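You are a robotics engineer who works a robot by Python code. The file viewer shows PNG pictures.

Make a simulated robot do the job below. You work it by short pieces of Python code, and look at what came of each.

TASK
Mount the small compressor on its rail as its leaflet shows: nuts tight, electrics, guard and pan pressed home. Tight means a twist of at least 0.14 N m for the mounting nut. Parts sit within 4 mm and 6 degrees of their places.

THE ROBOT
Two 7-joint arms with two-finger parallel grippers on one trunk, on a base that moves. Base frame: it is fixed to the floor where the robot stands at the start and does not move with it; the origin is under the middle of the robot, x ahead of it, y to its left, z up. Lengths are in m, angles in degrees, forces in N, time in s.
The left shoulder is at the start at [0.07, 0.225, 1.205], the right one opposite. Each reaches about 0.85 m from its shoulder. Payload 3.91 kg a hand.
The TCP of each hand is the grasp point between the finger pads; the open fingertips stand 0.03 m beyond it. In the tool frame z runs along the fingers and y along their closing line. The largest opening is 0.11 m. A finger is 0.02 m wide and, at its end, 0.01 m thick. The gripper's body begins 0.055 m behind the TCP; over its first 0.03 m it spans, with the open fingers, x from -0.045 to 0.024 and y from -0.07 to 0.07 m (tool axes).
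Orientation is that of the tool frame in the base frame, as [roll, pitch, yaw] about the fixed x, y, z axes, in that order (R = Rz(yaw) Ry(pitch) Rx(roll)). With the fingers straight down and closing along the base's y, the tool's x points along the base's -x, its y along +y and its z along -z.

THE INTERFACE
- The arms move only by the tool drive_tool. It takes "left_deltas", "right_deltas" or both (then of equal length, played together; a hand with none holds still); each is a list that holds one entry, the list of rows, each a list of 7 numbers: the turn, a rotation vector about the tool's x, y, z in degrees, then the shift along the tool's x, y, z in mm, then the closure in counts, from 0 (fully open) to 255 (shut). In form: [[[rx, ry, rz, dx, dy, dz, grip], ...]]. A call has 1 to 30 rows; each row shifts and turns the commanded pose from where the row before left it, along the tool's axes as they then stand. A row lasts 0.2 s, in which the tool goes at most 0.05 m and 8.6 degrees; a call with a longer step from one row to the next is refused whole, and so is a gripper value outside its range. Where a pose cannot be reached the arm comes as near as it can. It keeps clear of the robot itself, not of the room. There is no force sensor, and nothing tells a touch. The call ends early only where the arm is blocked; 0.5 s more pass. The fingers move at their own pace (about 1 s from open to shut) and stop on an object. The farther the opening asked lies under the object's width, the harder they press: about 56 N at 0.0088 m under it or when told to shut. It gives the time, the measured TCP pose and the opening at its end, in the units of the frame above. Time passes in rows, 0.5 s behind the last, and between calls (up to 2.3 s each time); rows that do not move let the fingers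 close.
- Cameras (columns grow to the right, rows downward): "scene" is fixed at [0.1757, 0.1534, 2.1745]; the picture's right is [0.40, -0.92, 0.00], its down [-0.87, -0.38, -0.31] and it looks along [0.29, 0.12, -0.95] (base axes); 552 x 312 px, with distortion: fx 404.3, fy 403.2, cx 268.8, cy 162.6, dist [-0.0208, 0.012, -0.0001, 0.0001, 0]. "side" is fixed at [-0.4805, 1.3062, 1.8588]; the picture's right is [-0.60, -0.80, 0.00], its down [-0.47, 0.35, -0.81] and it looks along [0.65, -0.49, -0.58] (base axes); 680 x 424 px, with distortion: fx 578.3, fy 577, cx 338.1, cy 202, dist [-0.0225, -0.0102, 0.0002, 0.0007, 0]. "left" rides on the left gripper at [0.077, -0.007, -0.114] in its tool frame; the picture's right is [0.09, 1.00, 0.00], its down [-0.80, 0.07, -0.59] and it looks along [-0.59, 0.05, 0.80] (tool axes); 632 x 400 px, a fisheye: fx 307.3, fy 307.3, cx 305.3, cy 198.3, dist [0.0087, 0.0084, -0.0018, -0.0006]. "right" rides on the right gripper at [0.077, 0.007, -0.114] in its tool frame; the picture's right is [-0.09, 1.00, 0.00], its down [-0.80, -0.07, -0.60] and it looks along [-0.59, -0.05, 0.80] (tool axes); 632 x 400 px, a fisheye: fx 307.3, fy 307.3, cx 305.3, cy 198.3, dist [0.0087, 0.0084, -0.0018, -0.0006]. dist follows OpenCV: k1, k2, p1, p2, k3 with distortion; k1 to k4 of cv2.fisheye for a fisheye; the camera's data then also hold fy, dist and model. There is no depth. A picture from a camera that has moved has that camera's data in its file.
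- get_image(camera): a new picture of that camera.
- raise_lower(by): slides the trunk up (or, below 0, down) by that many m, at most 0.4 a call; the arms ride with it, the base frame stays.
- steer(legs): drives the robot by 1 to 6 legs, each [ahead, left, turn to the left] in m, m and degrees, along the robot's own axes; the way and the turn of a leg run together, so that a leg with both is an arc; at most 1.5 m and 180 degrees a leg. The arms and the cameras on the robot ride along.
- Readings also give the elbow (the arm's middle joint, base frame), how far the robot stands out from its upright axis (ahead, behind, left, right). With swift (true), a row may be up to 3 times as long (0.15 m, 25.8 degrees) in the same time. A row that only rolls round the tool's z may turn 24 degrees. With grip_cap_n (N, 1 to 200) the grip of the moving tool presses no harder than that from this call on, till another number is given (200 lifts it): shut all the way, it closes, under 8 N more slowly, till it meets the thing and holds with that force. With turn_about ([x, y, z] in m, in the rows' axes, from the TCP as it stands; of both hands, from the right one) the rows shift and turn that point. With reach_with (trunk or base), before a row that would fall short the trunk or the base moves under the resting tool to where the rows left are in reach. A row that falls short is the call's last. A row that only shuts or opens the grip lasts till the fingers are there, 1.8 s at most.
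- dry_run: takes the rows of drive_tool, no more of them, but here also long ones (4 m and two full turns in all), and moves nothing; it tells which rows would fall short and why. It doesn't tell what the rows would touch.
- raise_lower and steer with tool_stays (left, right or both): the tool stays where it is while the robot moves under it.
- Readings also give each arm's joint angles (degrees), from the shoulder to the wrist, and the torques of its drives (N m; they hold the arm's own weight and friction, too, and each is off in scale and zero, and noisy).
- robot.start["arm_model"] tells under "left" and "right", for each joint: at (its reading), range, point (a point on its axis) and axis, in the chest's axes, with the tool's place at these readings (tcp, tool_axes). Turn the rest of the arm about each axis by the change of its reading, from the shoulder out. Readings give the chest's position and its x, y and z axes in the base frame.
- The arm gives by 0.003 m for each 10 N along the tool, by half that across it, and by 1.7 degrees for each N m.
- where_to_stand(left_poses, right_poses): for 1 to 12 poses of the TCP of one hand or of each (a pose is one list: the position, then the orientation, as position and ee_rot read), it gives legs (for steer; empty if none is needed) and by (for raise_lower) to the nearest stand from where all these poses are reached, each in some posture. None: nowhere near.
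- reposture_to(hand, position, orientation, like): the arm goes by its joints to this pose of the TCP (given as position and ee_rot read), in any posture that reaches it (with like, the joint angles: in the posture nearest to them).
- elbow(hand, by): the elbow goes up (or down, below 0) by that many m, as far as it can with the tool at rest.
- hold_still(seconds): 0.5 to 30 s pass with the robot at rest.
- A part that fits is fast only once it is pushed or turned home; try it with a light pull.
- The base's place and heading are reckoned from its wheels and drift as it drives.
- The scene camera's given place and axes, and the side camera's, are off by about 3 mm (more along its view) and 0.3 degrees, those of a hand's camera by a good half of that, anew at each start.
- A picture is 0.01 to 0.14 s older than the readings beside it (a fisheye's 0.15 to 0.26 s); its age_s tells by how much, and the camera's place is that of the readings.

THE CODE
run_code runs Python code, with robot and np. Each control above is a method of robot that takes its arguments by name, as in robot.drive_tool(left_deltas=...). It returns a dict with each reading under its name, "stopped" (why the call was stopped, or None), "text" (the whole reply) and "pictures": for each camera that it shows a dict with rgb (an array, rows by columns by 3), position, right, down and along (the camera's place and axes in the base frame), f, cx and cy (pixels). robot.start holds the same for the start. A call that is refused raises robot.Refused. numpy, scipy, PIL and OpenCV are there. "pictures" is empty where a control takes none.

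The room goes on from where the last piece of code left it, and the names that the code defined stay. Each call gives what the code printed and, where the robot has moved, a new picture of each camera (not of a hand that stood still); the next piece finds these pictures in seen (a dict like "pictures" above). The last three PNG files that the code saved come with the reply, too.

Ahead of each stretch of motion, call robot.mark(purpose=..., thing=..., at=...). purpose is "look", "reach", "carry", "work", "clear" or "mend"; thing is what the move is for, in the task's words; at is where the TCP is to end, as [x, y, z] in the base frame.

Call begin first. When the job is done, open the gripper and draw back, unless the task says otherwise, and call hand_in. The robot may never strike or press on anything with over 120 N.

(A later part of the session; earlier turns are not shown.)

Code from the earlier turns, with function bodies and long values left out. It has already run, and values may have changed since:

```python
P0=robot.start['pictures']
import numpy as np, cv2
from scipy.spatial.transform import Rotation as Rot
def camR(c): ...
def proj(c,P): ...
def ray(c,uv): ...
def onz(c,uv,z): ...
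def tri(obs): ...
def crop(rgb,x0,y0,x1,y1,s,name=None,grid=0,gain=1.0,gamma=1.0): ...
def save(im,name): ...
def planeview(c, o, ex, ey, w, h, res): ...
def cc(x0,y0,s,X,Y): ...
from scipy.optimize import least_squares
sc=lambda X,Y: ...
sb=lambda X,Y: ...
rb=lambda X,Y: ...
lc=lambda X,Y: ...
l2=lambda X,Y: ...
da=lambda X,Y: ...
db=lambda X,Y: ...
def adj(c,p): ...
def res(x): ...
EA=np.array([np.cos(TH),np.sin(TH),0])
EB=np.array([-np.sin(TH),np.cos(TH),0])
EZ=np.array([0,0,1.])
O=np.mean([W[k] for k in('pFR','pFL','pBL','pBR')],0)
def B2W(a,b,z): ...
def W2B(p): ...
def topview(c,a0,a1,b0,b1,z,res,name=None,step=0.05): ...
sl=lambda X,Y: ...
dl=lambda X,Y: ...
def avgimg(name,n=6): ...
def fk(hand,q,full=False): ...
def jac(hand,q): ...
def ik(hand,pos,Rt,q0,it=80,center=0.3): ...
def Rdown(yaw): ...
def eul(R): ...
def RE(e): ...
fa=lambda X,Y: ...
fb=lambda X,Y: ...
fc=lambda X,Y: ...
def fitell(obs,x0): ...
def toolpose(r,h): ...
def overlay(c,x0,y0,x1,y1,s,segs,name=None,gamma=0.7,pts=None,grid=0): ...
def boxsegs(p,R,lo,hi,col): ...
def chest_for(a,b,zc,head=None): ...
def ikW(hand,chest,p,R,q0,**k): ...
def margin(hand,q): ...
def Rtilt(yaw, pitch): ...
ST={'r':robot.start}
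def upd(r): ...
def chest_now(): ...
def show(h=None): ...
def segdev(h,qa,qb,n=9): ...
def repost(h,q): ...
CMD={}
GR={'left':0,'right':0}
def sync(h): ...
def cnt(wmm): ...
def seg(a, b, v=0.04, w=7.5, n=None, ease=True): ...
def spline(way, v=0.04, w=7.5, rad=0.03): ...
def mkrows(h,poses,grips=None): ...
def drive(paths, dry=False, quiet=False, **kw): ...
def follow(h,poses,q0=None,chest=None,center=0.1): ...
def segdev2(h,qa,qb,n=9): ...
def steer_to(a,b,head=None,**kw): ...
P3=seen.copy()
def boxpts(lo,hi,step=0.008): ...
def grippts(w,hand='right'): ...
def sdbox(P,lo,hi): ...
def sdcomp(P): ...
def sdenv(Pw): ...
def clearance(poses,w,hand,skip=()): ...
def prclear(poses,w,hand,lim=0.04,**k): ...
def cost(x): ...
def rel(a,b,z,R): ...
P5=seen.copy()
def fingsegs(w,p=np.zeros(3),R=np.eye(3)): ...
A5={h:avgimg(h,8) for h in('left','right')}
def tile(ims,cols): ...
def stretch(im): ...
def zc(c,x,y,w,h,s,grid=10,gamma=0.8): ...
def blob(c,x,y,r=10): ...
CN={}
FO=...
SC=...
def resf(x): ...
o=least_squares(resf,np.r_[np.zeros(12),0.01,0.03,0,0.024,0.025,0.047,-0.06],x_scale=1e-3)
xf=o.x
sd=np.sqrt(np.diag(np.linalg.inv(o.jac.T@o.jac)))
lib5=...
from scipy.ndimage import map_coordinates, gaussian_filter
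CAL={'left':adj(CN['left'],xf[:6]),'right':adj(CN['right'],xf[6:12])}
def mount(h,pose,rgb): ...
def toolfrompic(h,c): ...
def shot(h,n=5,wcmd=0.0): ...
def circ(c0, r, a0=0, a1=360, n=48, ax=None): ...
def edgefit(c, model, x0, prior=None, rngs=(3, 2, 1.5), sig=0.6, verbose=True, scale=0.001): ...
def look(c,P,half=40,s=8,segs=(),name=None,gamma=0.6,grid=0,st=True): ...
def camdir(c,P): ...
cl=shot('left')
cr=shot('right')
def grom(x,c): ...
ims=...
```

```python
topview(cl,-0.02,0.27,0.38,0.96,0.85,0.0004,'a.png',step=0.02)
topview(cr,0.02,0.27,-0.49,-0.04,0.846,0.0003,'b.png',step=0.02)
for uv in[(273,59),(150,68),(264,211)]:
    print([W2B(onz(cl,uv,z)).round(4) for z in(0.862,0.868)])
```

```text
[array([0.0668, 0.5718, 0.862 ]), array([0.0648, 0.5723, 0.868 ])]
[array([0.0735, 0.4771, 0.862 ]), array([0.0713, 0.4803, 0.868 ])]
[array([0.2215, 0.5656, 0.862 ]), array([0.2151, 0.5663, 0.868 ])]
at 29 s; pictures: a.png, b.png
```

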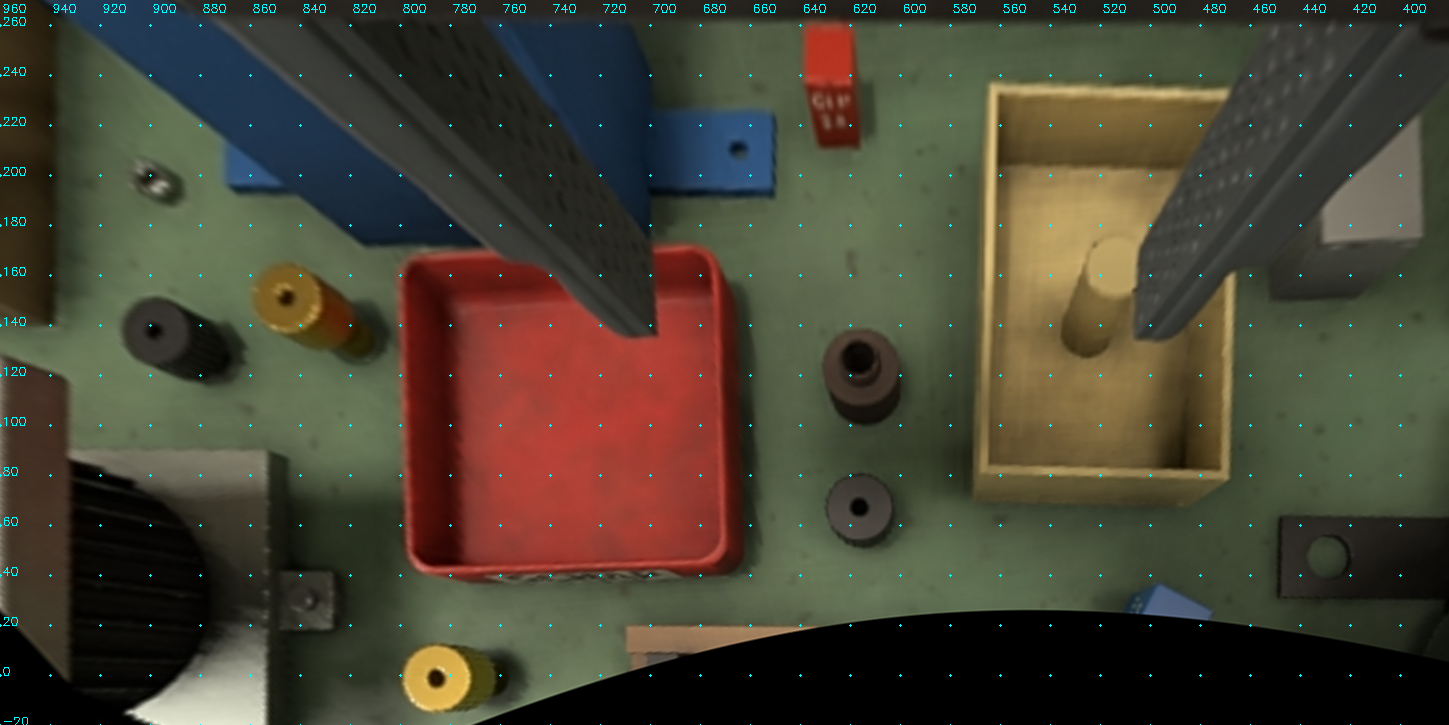

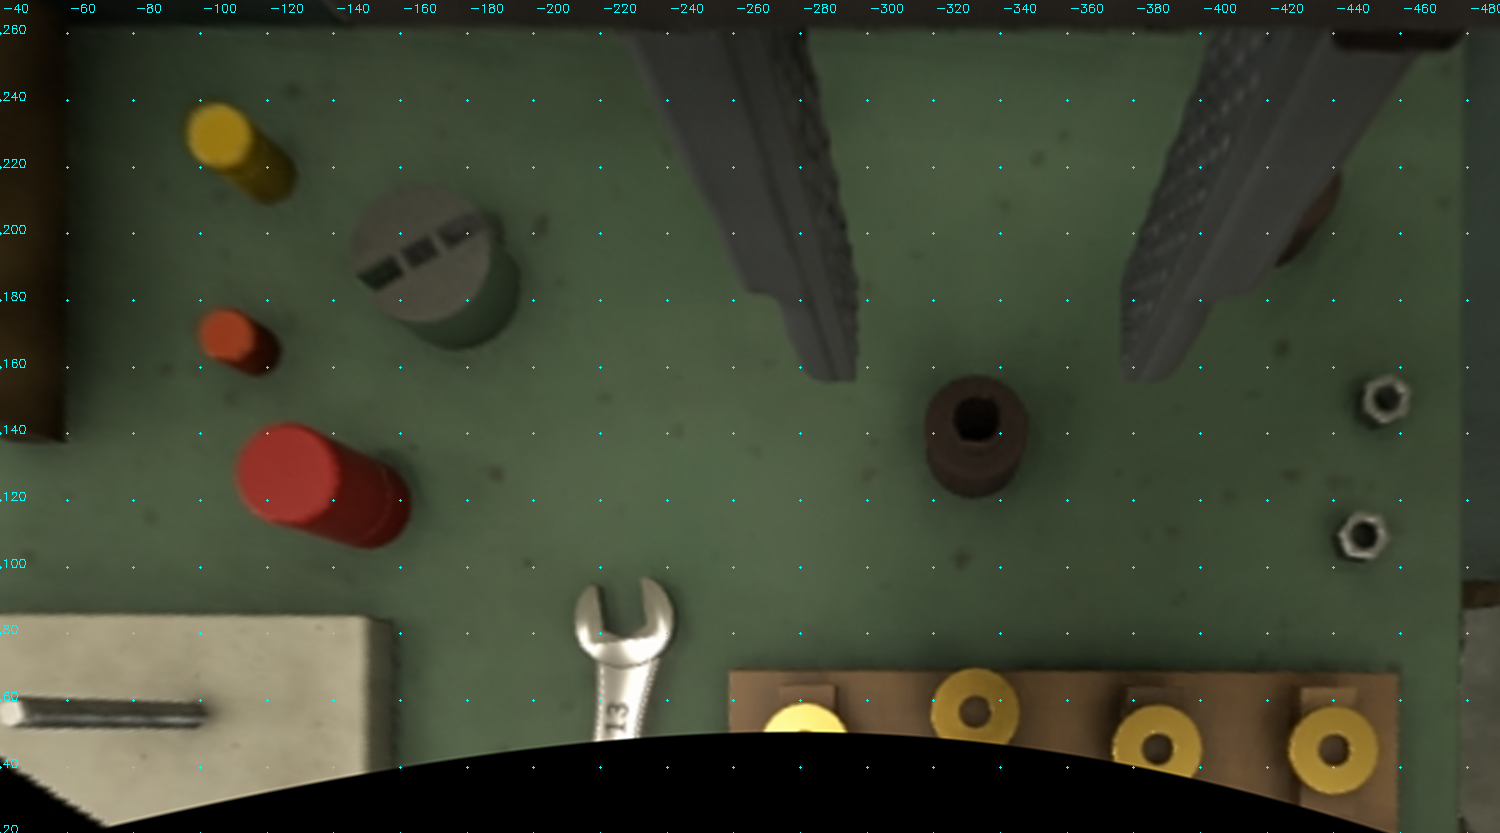

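```python
def PB(a,b,z,R=None): return (B2W(a,b,z),Rdown(0) if R is None else R)
def ramp(h,g,n,frac=0.6):
    k=max(1,int(n*frac)); return list(np.round(np.linspace(GR[h],g,k+1)[1:]))+[g]*(n-k)
sync('left'); sync('right')
for h,c in(('left',cl),('right',cr)): CMD[h]=(c['p1'],CMD[h][1])
pl=spline([CMD['left'],PB(0.1197,0.6151,0.925),PB(0.1197,0.6151,0.874)],v=0.02,rad=0.015)
pr=spline([CMD['right'],PB(0.1374,-0.3322,0.915),PB(0.1374,-0.3322,0.874)],v=0.02,rad=0.015)
print(len(pl),len(pr)); prclear(pl,0.044,'left'); prclear(pr,0.05,'right')
robot.mark(purpose='reach',thing='rubber grommets',at=pr[-1][0].tolist())
drive({'left':(pl,[cnt(44)]*len(pl)),'right':(pr,cnt(44))})
cl=shot('left'); cr=shot('right')
def tool_of(c,P): p,R=c['tool']; return R.T@(P-p)
ims=[]
for c,g0 in((cl,(0.1197,0.6151)),(cr,(0.1374,-0.3322))):
    x=edgefit(c,lambda x:grom(x,c),[g0[0],g0[1],0.84,0.015,0.017,0.0227,0.0063],prior=lambda x:[(x[2]-0.84)/0.00002],rngs=(6,3,2)); print((x*1000).round(2),(tool_of(c,B2W(*x[:3]))*1000).round(2),W2B(c['p1']).round(4),W2B(c['p2']).round(4))
    ims+=[look(c,B2W(*x[:3])+EZ*0.01,60,5,grom(x,c))]
save(tile(ims,2),'a.png')
```

```text
8 6
clear left {'bench': (4, 'tip', 7), 'bluebox': (31, 'body', 5)}
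clear right {'bench': (4, 'tip', 5)}
left abz [120.1 617.  872.2] err [ 0.4  1.9 -1.8] [-0.1  -0.3  -0.34] w 43.9 q [36, 32, 28, 24, -17, -69, -25] tq [12.22, 9.74, 1.3, 8.17, -0.12, -0.25, 0.0]
right abz [ 138.1 -333.2  872. ] err [ 0.7 -1.  -2. ] [ 0.2   0.1  -0.14] w 43.8 q [21, -1, 15, 64, 44, -81, -58] tq [15.43, 1.41, -1.39, 9.85, 0.0, 0.0, 0.13]
  fit rms px 0.28 used [15, 19, 14, 23]
[119.76 615.64 840.    14.79  17.04  22.77   6.32] [ 0.27 -1.61 33.03] [0.1195 0.6174 0.8739] [0.1201 0.617  0.8722]
  fit rms px 0.3 used [15, 19, 15, 23]
[ 137.09 -333.59  840.     14.83   17.11   22.92    6.39] [ 0.7  -0.68 32.63] [ 0.1375 -0.3324  0.8733] [ 0.1381 -0.3332  0.872 ]
at 31 s; pictures: scene, right, left, side, a.png
```

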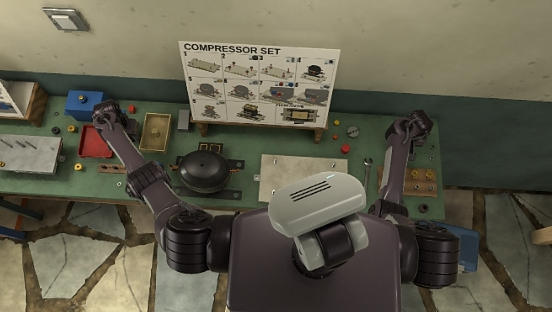

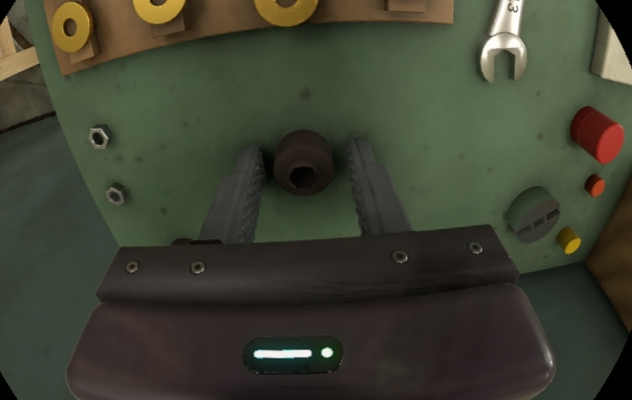

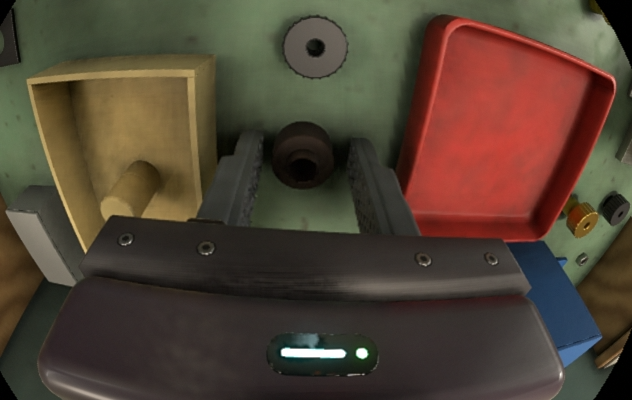

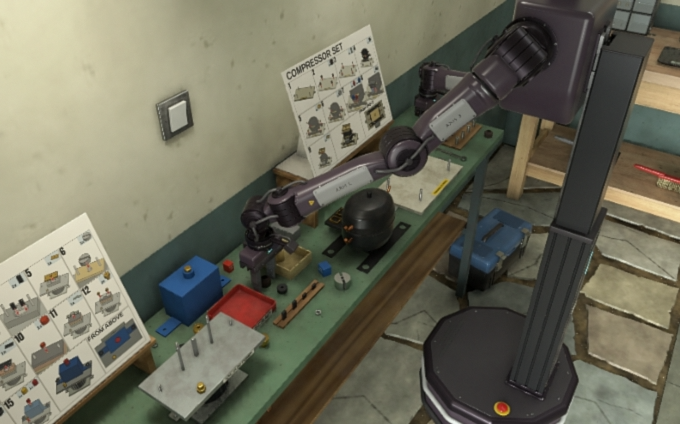

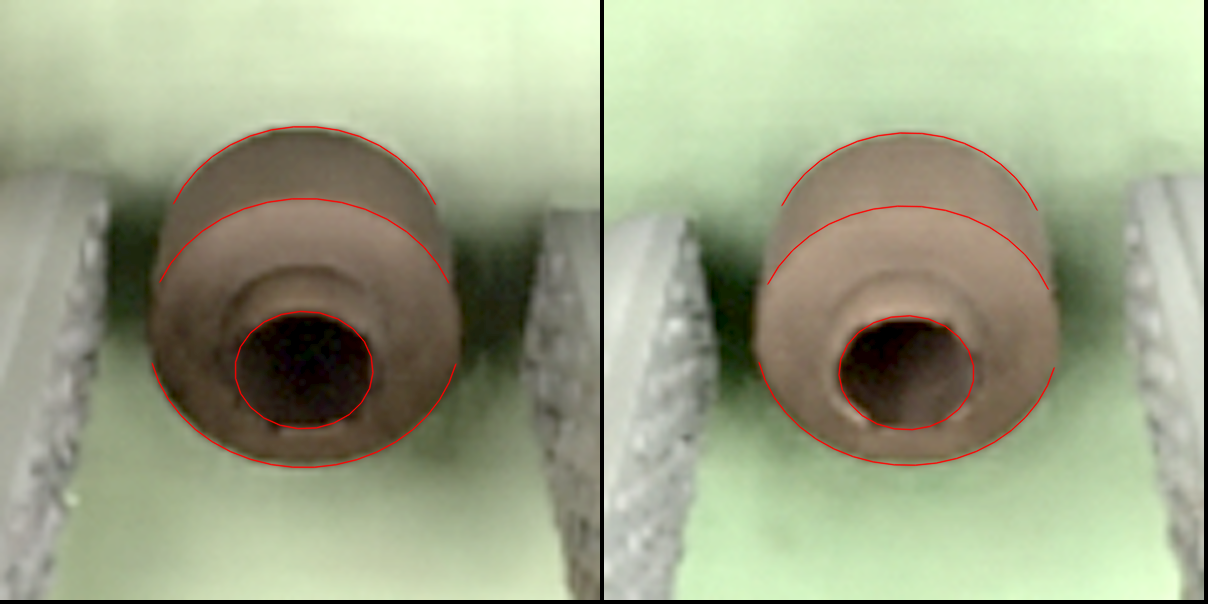

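```python
def grip(hs,g=255,cap=None):
    kw={} if cap is None else dict(grip_cap_n=cap)
    return drive({h:([CMD[h]],g) for h in hs},**kw)
pl=spline([CMD['left'],PB(0.1197,0.6151,0.93),PB(0.03,0.50,1.065,Rtilt(0,24)),PB(-0.03,0.21,1.065,Rtilt(0,24)),PB(-0.055,0.096,0.975,Rtilt(0,3)),PB(-0.055,0.096,0.955)],rad=0.03)
pr=spline([CMD['right'],PB(0.1374,-0.3322,0.935),PB(0.055,-0.16,0.955),PB(0.055,-0.104,0.955)],v=0.025,rad=0.025)
print(len(pl),len(pr)); a=prclear(pl[2:],0.03,'left'); b=prclear(pr[2:],0.03,'right')
r=drive({'left':(pl,255),'right':(pr,255)},dry=True)
if 'every row' in r['text'] and min(a,b)>0.012:
    grip(['left','right'],255,20)
    robot.mark(purpose='carry',thing='rubber grommets',at=B2W(0.055,-0.104,0.886).tolist())
    drive({'left':(pl,255),'right':(pr,255)})
```

```text
20 15
clear left {'pin': (35, 'tip', 9)}
clear right {'stand': (25, 'body', 12), 'leaflet': (33, 'body', 12)}
dry: right hand would fall short: row 8, 9, 10, 11, 12, 13, 14, 15 (row 8: the arm would meet the robot's body; short by 0.009 m and 0.0 degrees; another posture of the arm reaches the last pose; with reach_with the robot looks for a place from which the rows are in reach)
at 31 s; pictures: scene, side
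```

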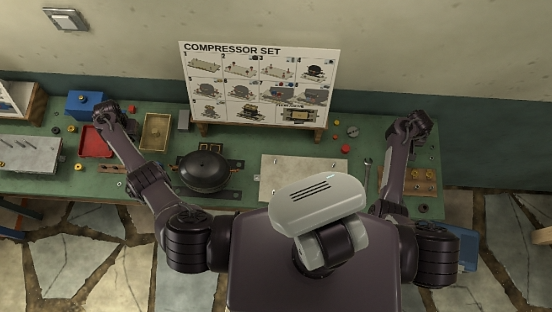

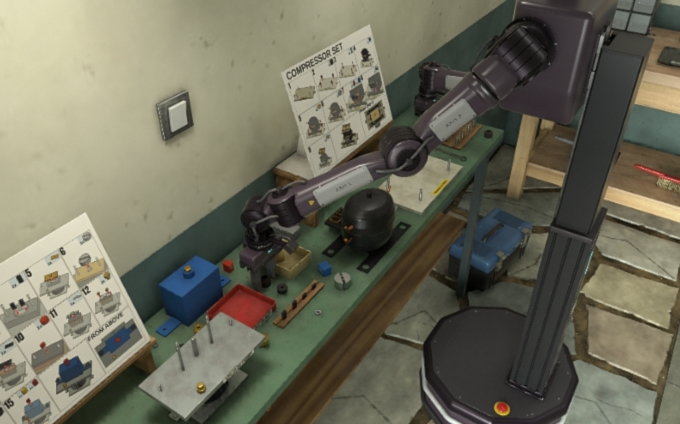

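```python
print(W2B(ST['r']['right_elbow']).round(3),W2B(ST['r']['left_elbow']).round(3))
print(follow('right',pr)[::2].round(0))
for z,yaw,pit in[(0.945,0,0),(0.955,0,8),(0.955,25,0),(0.955,-25,0),(0.955,45,0)]:
    pr2=spline([CMD['right'],PB(0.1374,-0.3322,0.925),PB(0.055,-0.16,z,Rtilt(yaw,pit)),PB(0.055,-0.104,z,Rtilt(yaw,pit)),PB(0.055,-0.104,0.886,Rtilt(yaw,0))],v=0.025,rad=0.025)
    print(z,yaw,pit,len(pr2),follow('right',pr2)[-5].round(0)); drive({'right':(pr2,255)},dry=True)
```

```text
[-0.179 -0.21   1.127] [-0.141  0.405  1.206]
[[  21.   -1.   14.   64.   45.  -82.  -57.    0.    0.]
 [  19.    3.    7.   72.   49.  -91.  -57.    0.    0.]
 [  15.    6.   -1.   80.   53.  -97.  -53.    0.    0.]
 [  10.    7.   -9.   87.   55. -100.  -48.    0.    0.]
 [   7.    9.  -17.   93.   56. -102.  -40.    0.    0.]
 [   5.   11.  -25.   98.   57. -104.  -32.    0.    0.]
 [   6.   10.  -32.   98.   55. -104.  -23.    0.    0.]
 [   7.    8.  -35.   97.   54. -104.  -19.    0.    0.]]
0.945 0 0 17 [   6.    8.  -32.   96.   57. -102.  -25.    0.    0.]
dry: every row is in reach
0.955 0 8 17 [  3.   8. -33. 101.  60. -94. -26.   0.   0.]
dry: every row is in reach
0.955 25 0 17 [   5.    8.  -31.   98.   48. -102.  -42.    0.    0.]
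dry: right hand would fall short: row 13 (row 13: the arm would meet the robot's body; short by 0.021 m and 0.0 degrees; another posture of the arm reaches the last pose; with reach_with the robot looks for a place from which the rows are in reach)
0.955 -25 0 17 [   8.    9.  -36.   96.   61. -104.   -1.    0.    0.]
dry: every row is in reach
0.955 45 0 17 [   3.    7.  -28.   99.   41. -101.  -57.    0.    0.]
dry: every row is in reach
at 31 s; pictures: scene, side
```

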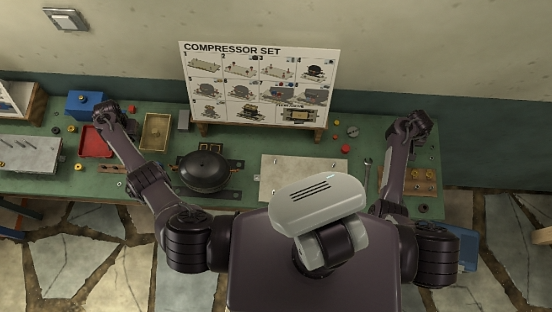

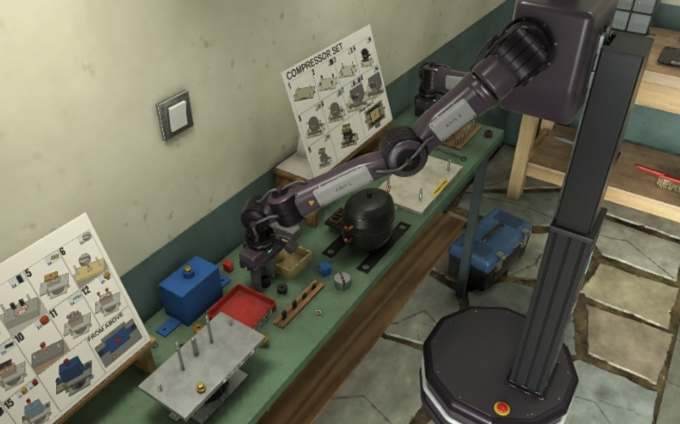

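```python
pl=spline([CMD['left'],PB(0.1197,0.6151,0.93),PB(0.03,0.50,1.065,Rtilt(0,24)),PB(-0.03,0.21,1.065,Rtilt(0,24)),PB(-0.055,0.096,0.975,Rtilt(0,8)),PB(-0.055,0.096,0.942)],rad=0.03)
pr=spline([CMD['right'],PB(0.1374,-0.3322,0.925),PB(0.055,-0.17,0.942),PB(0.055,-0.104,0.942)],v=0.025,rad=0.025)
a=prclear(pl[2:],0.03,'left'); b=prclear(pr[2:],0.03,'right')
r=drive({'left':(pl,255),'right':(pr,255)},dry=True)
if 'every row' in r['text'] and min(a,b)>0.012:
    robot.mark(purpose='reach',thing='rubber grommets',at=CMD['right'][0].tolist())
    grip(['left','right'],255,20)
    robot.mark(purpose='carry',thing='rubber grommets',at=B2W(0.055,-0.104,0.886).tolist())
    drive({'left':(pl,255),'right':(pr,255)})
```

```text
clear left {'pin': (35, 'tip', 9)}
clear right {'stand': (24, 'body', 10), 'leaflet': (32, 'body', 11)}
dry: every row is in reach
left abz [120.4 616.5 872. ] err [ 0.7  1.4 -2. ] [-0.1  -0.2  -0.24] w 28.4 q [36, 32, 28, 24, -17, -69, -25] tq [13.07, 10.51, 1.2, 7.61, -0.06, -0.05, -0.06]
right abz [ 137.9 -333.6  872.3] err [ 0.5 -1.4 -1.7] [ 0.    0.1  -0.24] w 28.7 q [21, -1, 15, 64, 44, -81, -58] tq [15.77, 2.48, -1.68, 9.24, -0.07, 0.05, 0.07]
left abz [-54.5  98.3 938.6] err [ 0.5  2.3 -3.4] [ 0.1  -0.2   0.06] w 28.4 q [-10, 15, -41, 114, 32, -97, 11] tq [4.19, -1.62, 1.15, 8.71, 0.0, -0.15, -0.01]
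right abz [  54.7 -105.5  941. ] err [-0.3 -1.5 -1. ] [ 0.    0.1  -0.24] w 28.7 q [0, -7, -4, 97, -41, -100, 44] tq [9.68, -2.32, -1.99, 9.25, 0.1, 0.06, 0.08]
at 41 s; pictures: scene, right, left, side
```

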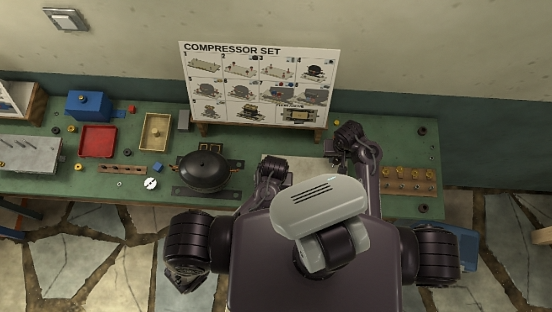

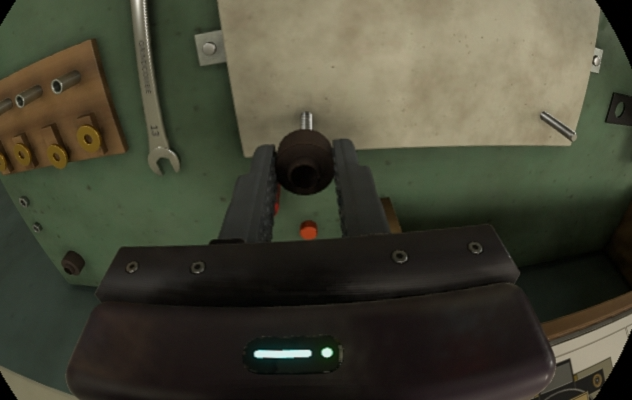

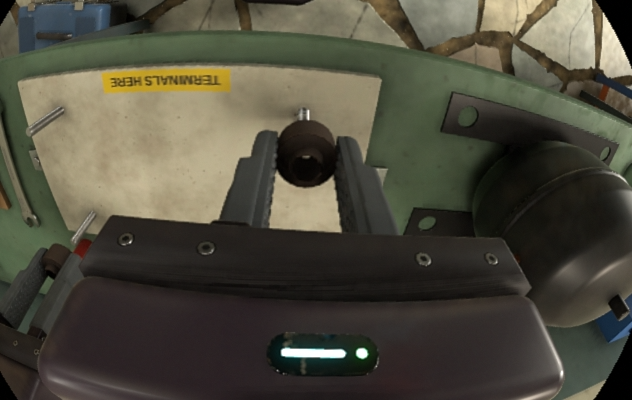

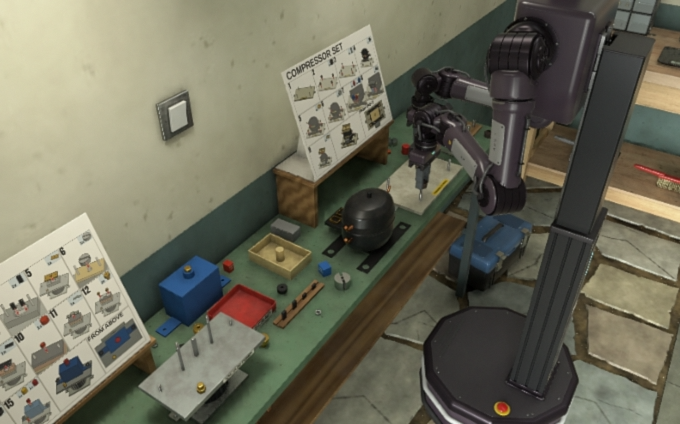

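```python
lib6=r'''
def gmask(c,held=None,pad=5):
    h=c['hand']; m=np.zeros((400,632),np.uint8); w=c['w']; cam=CAL[h]
    body={'right':[(0,300),(92,285),(100,262),(116,243),(300,236),(500,222),(520,240),(524,285),(560,330),(570,400),(0,400)],'left':[(30,400),(35,340),(72,270),(72,245),(98,208),(300,226),(520,236),(535,292),(570,345),(575,400)]}[h]
    cv2.fillPoly(m,[np.array(body,np.int32)],1)
    for s in(1,-1):
        for lo_,hi_ in(([-.0105,w/2,0.005],[.0105,w/2+.012,.03]),([-.011,w/2,-.05],[.011,w/2+.018,0.009])):
            X=boxpts(lo_,hi_,0.01)*[1,s,1]; cv2.fillConvexPoly(m,cv2.convexHull(proj(cam,X).astype(np.int32)),1)
    if held is not None: cv2.fillConvexPoly(m,cv2.convexHull(proj(cam,held).astype(np.int32)),1)
    yy,xx=np.mgrid[:400,:632]; m[np.hypot(xx-305.3,yy-198.3)>340]=1
    return cv2.dilate(m,np.ones((2*pad+1,2*pad+1),np.uint8))
def visible(c,m,P):
    uv=proj(c,P).round().astype(int); ok=(uv[:,0]>3)&(uv[:,0]<628)&(uv[:,1]>3)&(uv[:,1]<396)
    ok[ok]=m[uv[ok,1],uv[ok,0]]==0; return ok
def RW(x,P):
    # rail frame -> base frame; x = a, b, yaw(rad), z of the plate's top
    P=np.atleast_2d(P); c_,s_=np.cos(x[2]),np.sin(x[2])
    return O+np.outer(x[0]+c_*P[:,0]-s_*P[:,1],EA)+np.outer(x[1]+s_*P[:,0]+c_*P[:,1],EB)+np.outer(x[3]+P[:,2],EZ)
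STUD={'FL':(-.055,.1),'FR':(-.055,-.1),'BL':(.055,.1),'BR':(.055,-.1)}
def cylsides(c,P0_,P1_,r,n=8):
    ax=(P1_-P0_)/np.linalg.norm(P1_-P0_); v=c['position']-P0_; v-=ax*(v@ax); D=np.linalg.norm(v); v/=D; t=np.cross(ax,v); k=r/D
    return [np.linspace(P0_,P1_,n)+r*(k*v+s*np.sqrt(1-k*k)*t) for s in(1,-1)]
def cyl_tool(x,y,z0,z1,r):
    t=np.linspace(0,2*np.pi,24); return np.concatenate([np.c_[x+r*np.cos(t),y+r*np.sin(t),np.full(24,z)] for z in(z0,z1)])
RAIL=np.array([0.0,-0.004,0.0,0.852]); RD=dict(ha=0.085,hb=0.15,rs=0.004)
def railcurves(c,x,studs,zr=(0.004,0.036),ha=None,hb=None,rs=None):
    ha=ha or RD['ha']; hb=hb or RD['hb']; rs=rs or RD['rs']; cam=W2B(c['position']); out=[]
    for s in(1,-1):
        out.append(RW(x,np.linspace([s*ha,-hb+.006,0],[s*ha,hb-.006,0],60)))
        for u in(1,-1): out.append(RW(x,np.linspace([u*0.018,s*hb,0],[u*(ha-.006),s*hb,0],16)))
    for k in studs:
        a,b=STUD[k]; out+=cylsides(c,RW(x,[a,b,zr[0]])[0],RW(x,[a,b,zr[1]])[0],rs,14)
    return out
def masked(c,m,fn,x0,minpts=3):
    sel=[visible(c,m,P[0] if isinstance(P,tuple) else P) for P in fn(x0)]
    def model(x):
        out=[]
        for P,s in zip(fn(x),sel):
            if s.sum()>=minpts: out.append((P[0][s],)+P[1:] if isinstance(P,tuple) else P[s])
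        return out
    return model
def showfit(c,curves,name=None,s=2,box=(0,0,632,270),gamma=0.7):
    im=crop(c,*box,s,gamma=gamma).copy()
    for P in curves:
        P=P[0] if isinstance(P,tuple) else P
        for uv in (proj(c,P)-box[:2]+.5)*s-.5: cv2.circle(im,tuple(np.round(uv).astype(int).tolist()),1,(255,0,0),-1)
    if name: save(im,name)
    return im
'''
exec(lib6)
cl=shot('left'); cr=shot('right'); ims=[]; RF={}
for c,studs in((cl,['FL','FR','BR']),(cr,['BR','BL'])):
    m=gmask(c,cyl_tool(0,0,0.009,0.034,0.016)); 
    fn=lambda x:railcurves(c,x,studs,ha=x[4],hb=x[5],rs=x[6]); x0=np.r_[RAIL,0.085,0.15,0.004]; mod=masked(c,m,fn,x0)
    x=edgefit(c,mod,x0,prior=lambda x:[(x[4]-0.085)/0.0003,(x[5]-0.15)/0.0003],rngs=(5,3,2,1.5)); print((x*1000).round(2)); RF[c['hand']]=x
    ims.append(showfit(c,mod(x)))
save(tile(ims,1),'a.png')
save(tile([look(c,RW(RF[c['hand']],[*STUD[k],0.02])[0],30,8) for c,k in((cl,'FL'),(cl,'FR'),(cl,'BR'),(cr,'BR'),(cr,'BL'))],3),'b.png')
```

```text
fit rms px 0.19 used [12, 60, 16, 16, 14, 14]
[  1.78  -4.19  -5.7  850.1   85.76 150.01   3.  ]
  fit rms px 0.28 used [40, 14, 15, 3, 3, 3, 14, 14]
[-3.4000e-01 -3.3200e+00 -5.4700e+00  8.4721e+02  8.6580e+01  1.5199e+02
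  2.0900e+00]
at 41 s; pictures: a.png, b.png
```

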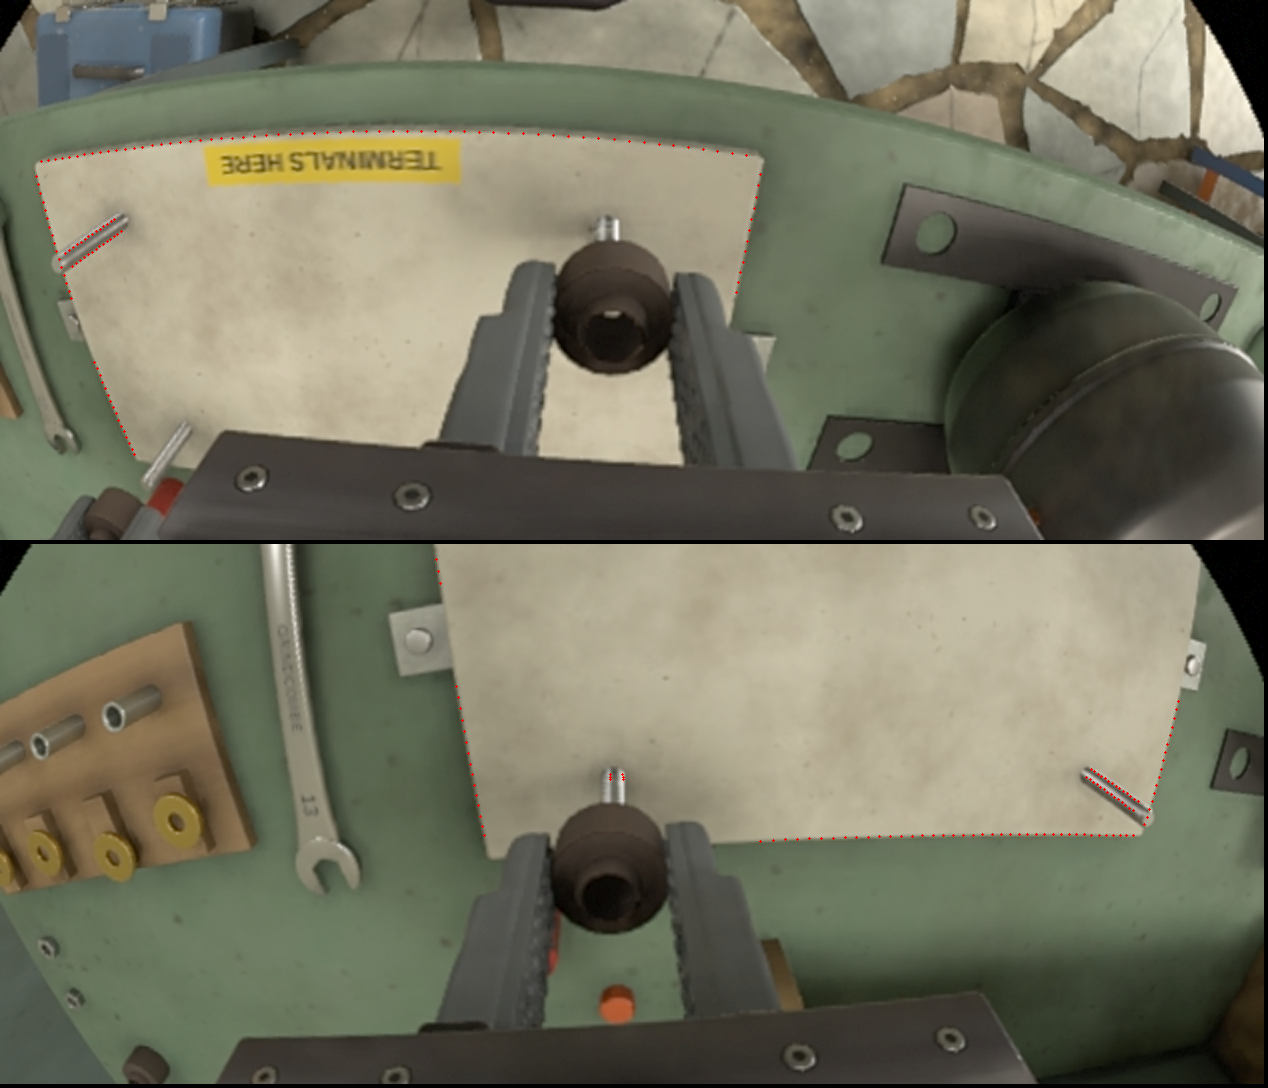

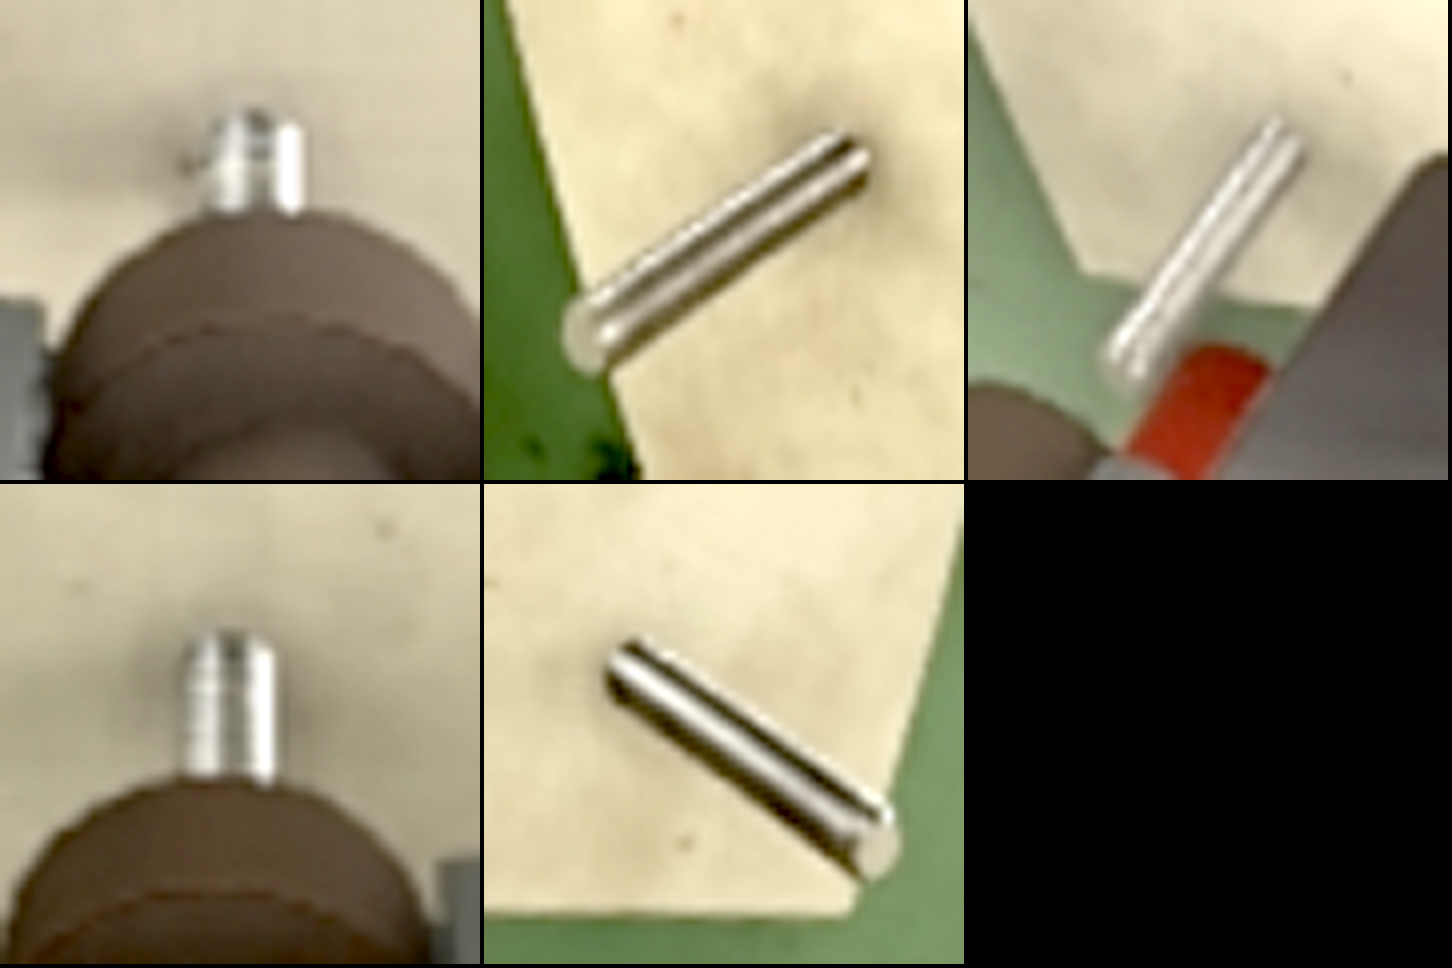

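```python
def studsegs(c,x,k,h=0.040,r=0.004):
    a,b=STUD[k]; p0=RW(x,[a,b,0])[0]; p1=RW(x,[a,b,h])[0]
    return [circ(p0,r),circ(p1,r)]+cylsides(c,p0,p1,r)
ims=[]
for c,studs in((cl,['FL','FR','BR']),(cr,['BR','BL'])):
    m=gmask(c,cyl_tool(0,0,0.009,0.034,0.016))
    fn=lambda x:railcurves(c,x,[],ha=0.085,hb=0.15); x0=np.array([0.001,-0.004,-0.005,0.85]); mod=masked(c,m,fn,x0)
    x=edgefit(c,mod,x0,rngs=(4,2,1.5)); print((x*1000).round(2),W2B(c['p1']).round(4),W2B(c['p2']).round(4)); RF[c['hand']]=x
    ims+=[look(c,RW(x,[*STUD[k],0.02])[0],30,8,studsegs(c,x,k)) for k in studs]
save(tile(ims,3),'b.png')
def held_grom(c):
    p,R=c['tool']; x0=W2B(p+R@[0.0005,0,0.033])
    x=edgefit(c,lambda x:grom(np.r_[x,0.015,0.017,0.0228,0.0063],c),x0,prior=lambda x:[(x[2]-x0[2])/0.0003],rngs=(3,2,1.5)); return tool_of(c,B2W(*x))
for c,k in((cl,'FL'),(cr,'BR')):
    g=held_grom(c); s=tool_of(c,RW(RF[c['hand']],[*STUD[k],0.04])[0]); print(k,'grommet in tool',(g*1000).round(2),'stud top in tool',(s*1000).round(2))
```

```text
fit rms px 0.19 used [11, 60, 16, 15]
[  1.02  -4.2   -5.67 850.11] [-0.055   0.0974  0.9401] [-0.0545  0.0983  0.9386]
  fit rms px 0.13 used [40, 14, 15, 3]
[-1.700e-01 -4.590e+00 -5.650e+00  8.499e+02] [ 0.056  -0.1063  0.942 ] [ 0.0547 -0.1055  0.941 ]
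  fit rms px 0.44 used [16, 20, 12, 15]
FL grommet in tool [ 0.13  0.12 35.4 ] stud top in tool [-1.19 -1.71 49.26]
  fit rms px 0.33 used [16, 20, 12, 21]
BR grommet in tool [ 0.07 -0.24 34.34] stud top in tool [ 1.05  0.99 51.6 ]
at 41 s; pictures: b.png
```

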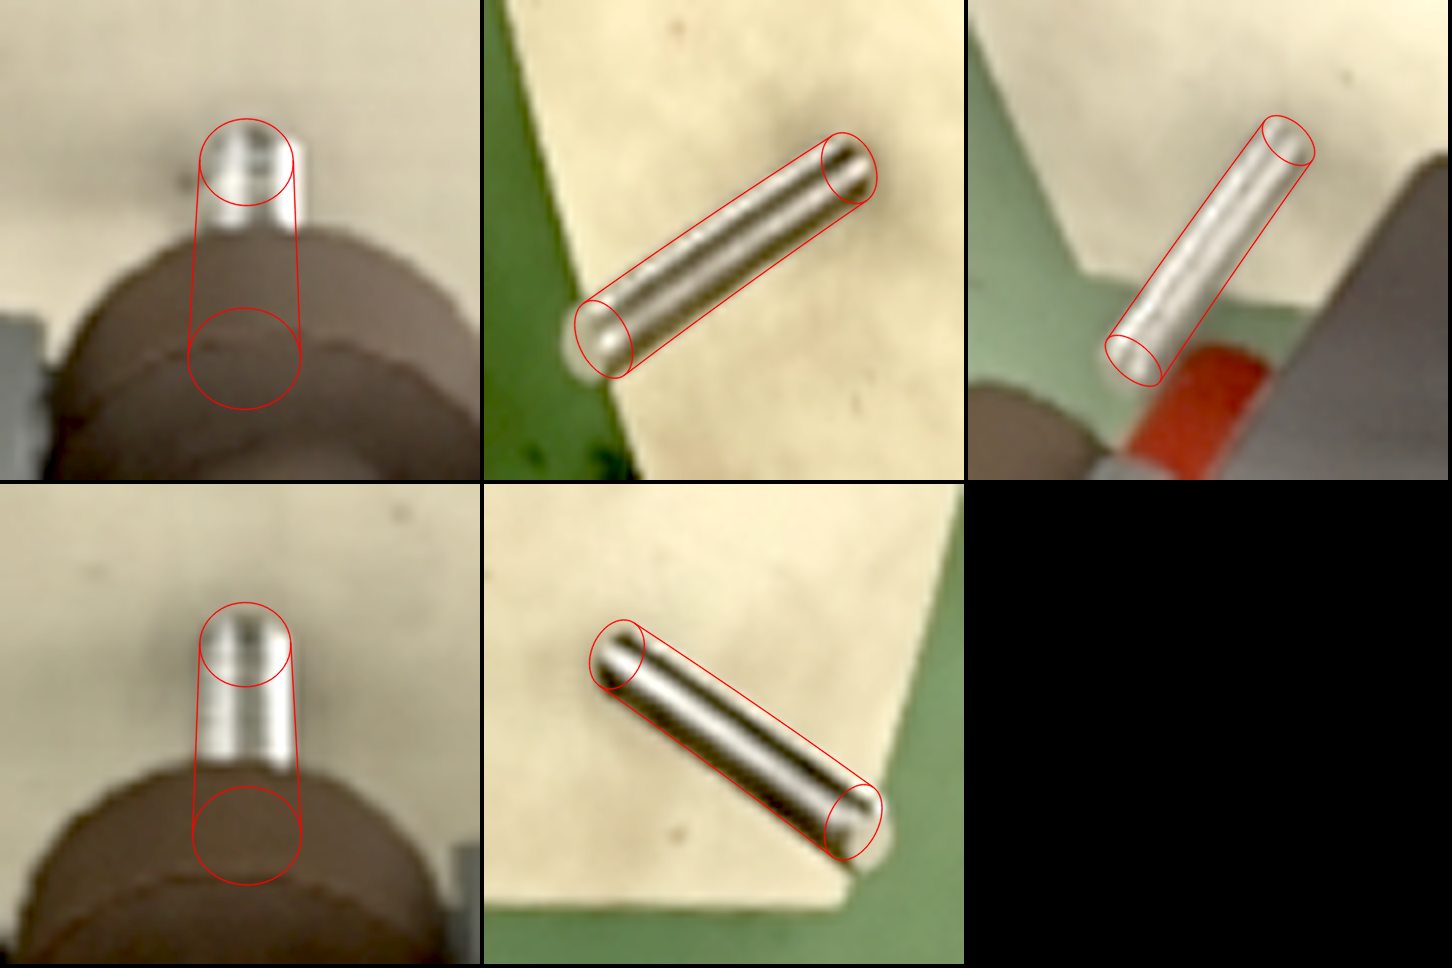

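```python
def tshift(h,dx=0,dy=0,dz=0,base=None):
    p,R=base or CMD[h]; return (p+R@np.array([dx,dy,dz])/1000.,R)
def zshift(pose,dz): return (pose[0]+EZ*dz/1000.,pose[1])
pa={}
for h,(dx,dy,dz) in(('left',(-1.3,-1.3,53.8)),('right',(0.3,1.2,56.7))):
    a=tshift(h,dx,dy,8); b=tshift(h,dx,dy,dz)
    pa[h]=([a]+seg(a,b,n=6),255)
robot.mark(purpose='carry',thing='rubber grommets',at=pa['right'][0][-1][0].tolist())
drive(pa)
cl=shot('left'); cr=shot('right')
save(tile([look(c,c['tool'][0]-EZ*0.02,50,6) for c in(cl,cr)],2),'a.png')
```

```text
left abz [-53.5  97.7 885.2] err [ 0.2  3.  -3. ] [ 0.1  -0.3   0.06] w 28.4 q [-14, 9, -36, 105, 31, -88, 6] tq [3.33, -2.32, 0.23, 8.85, -0.03, -0.1, -0.05]
right abz [  53.9 -105.1  884.4] err [-0.8 -2.3 -0.9] [ 0.    0.2  -0.24] w 28.7 q [1, 0, -10, 88, -38, -89, 48] tq [9.94, -1.37, 0.23, 9.84, 0.05, 0.05, 0.13]
at 43 s; pictures: scene, right, left, side, a.png
```

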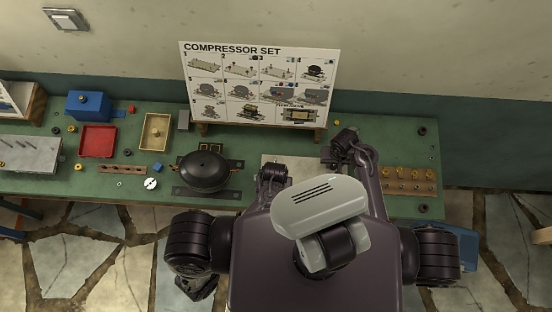

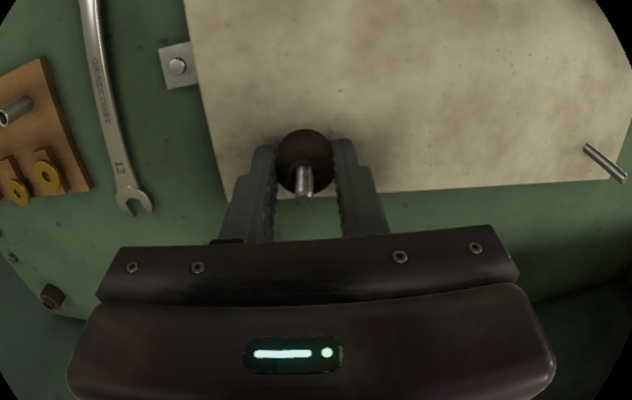

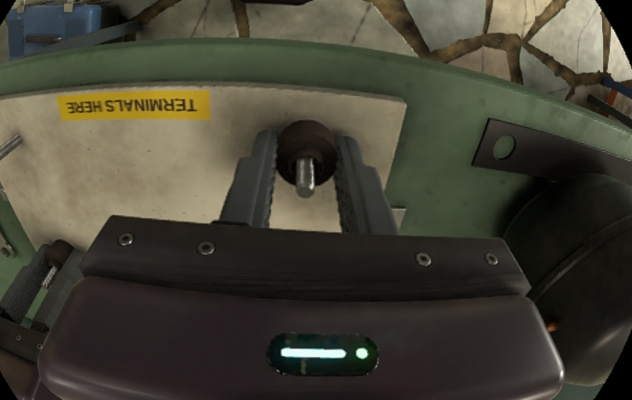

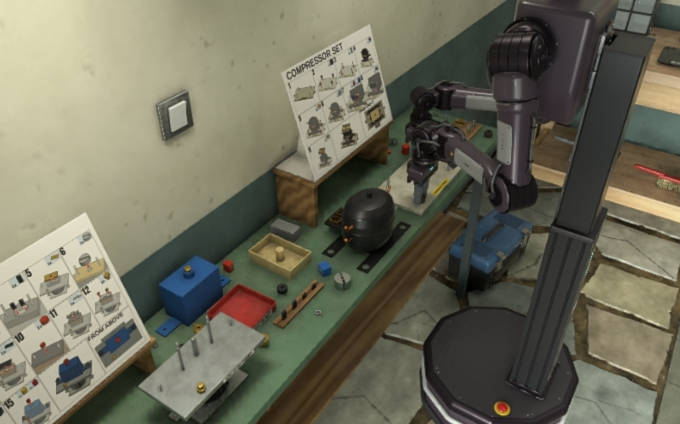

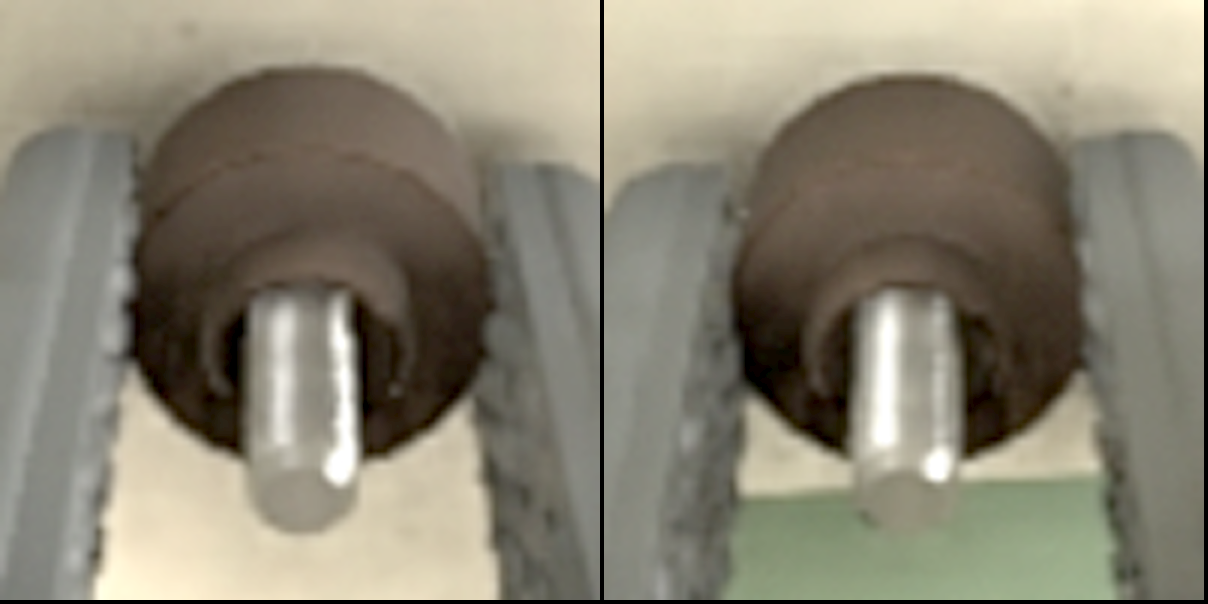

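```python
HS=0.0418
def studtop(c,P,r=0.004):
    # P: centre of the stud's top face
    d=camdir(c,P)
    return [circ(P-EZ*0.001,r,d+95,d+135,5),circ(P-EZ*0.001,r,d+225,d+265,5),circ(P,r-0.0009,d+150,d+210,6)]+cylsides(c,P-EZ*0.002,P-EZ*0.012,r,8)
def grom_on(x,c,r=0.015):
    P=B2W(x[0],x[1],x[2]); d=camdir(c,P)
    return [circ(P,r,d-60,d+60,20),circ(P+EZ*0.017,r,d+120,d+150,6),circ(P+EZ*0.017,r,d+210,d+240,6)]
def railfit(c,held=None,x0=None,verbose=True,extra=None):
    m=gmask(c,held)
    if extra is not None:
        for X in extra: cv2.fillConvexPoly(m,cv2.convexHull(proj(c,X).astype(np.int32)),1)
    x0=RAIL if x0 is None else x0; mod=masked(c,m,lambda x:railcurves(c,x,[]),x0)
    return edgefit(c,mod,x0,prior=lambda x:[(x[0]-x0[0])/0.002,(x[1]-x0[1])/0.002,(x[2]-x0[2])/0.003,(x[3]-x0[3])/0.001],rngs=(4,2,1.5),verbose=verbose),mod
RAIL=np.array([0.0006,-0.0042,-0.0057,0.850]); ZT=0.838
ims=[]
for c,k in((cl,'FL'),(cr,'BR')):
    x,mod=railfit(c,cyl_tool(0,0,0.009,0.034,0.016)); print('rail',(x*1000).round(2))
    s0=W2B(RW(x,[*STUD[k],HS])[0]); s=edgefit(c,lambda y:studtop(c,B2W(y[0],y[1],s0[2])),s0[:2],rngs=(2.5,1.5))
    g=edgefit(c,lambda y:grom_on([y[0],y[1],x[3]+0.0003],c),s0[:2],rngs=(3,2))
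    print(k,'rail stud',(s0*1000).round(2),'stud',(s*1000).round(2),'grommet',(g*1000).round(2),'plate in tool',tool_of(c,B2W(*s,x[3]))*1000)
    ims.append(look(c,B2W(*s,0.87),40,8,studtop(c,B2W(*s,s0[2]))+grom_on([*g,x[3]],c)))
save(tile(ims,2),'a.png')
```

```text
fit rms px 0.28 used [4, 8, 51, 14]
rail [ 9.0000e-02 -3.8600e+00 -4.0200e+00  8.5046e+02]
  fit rms px 0.48 used [5, 5, 6, 7, 8]
  fit rms px 0.16 used [20, 6, 6]
FL rail stud [-54.51  96.36 892.26] stud [-54.16  96.78] grommet [-54.53  97.39] plate in tool [-0.17691593 -0.46990952 35.54504715]
  fit rms px 0.12 used [40, 9, 12, 4]
rail [ -1.03  -4.39  -6.09 850.59]
  fit rms px 0.3 used [4, 3, 2, 6, 8]
  fit rms px 0.18 used [20, 6, 6]
BR rail stud [  53.36 -104.73  892.39] stud [  53.77 -105.06] grommet [  54.49 -105.  ] plate in tool [ 0.84417537 -0.22603919 34.4387851 ]
at 43 s; pictures: a.png
```

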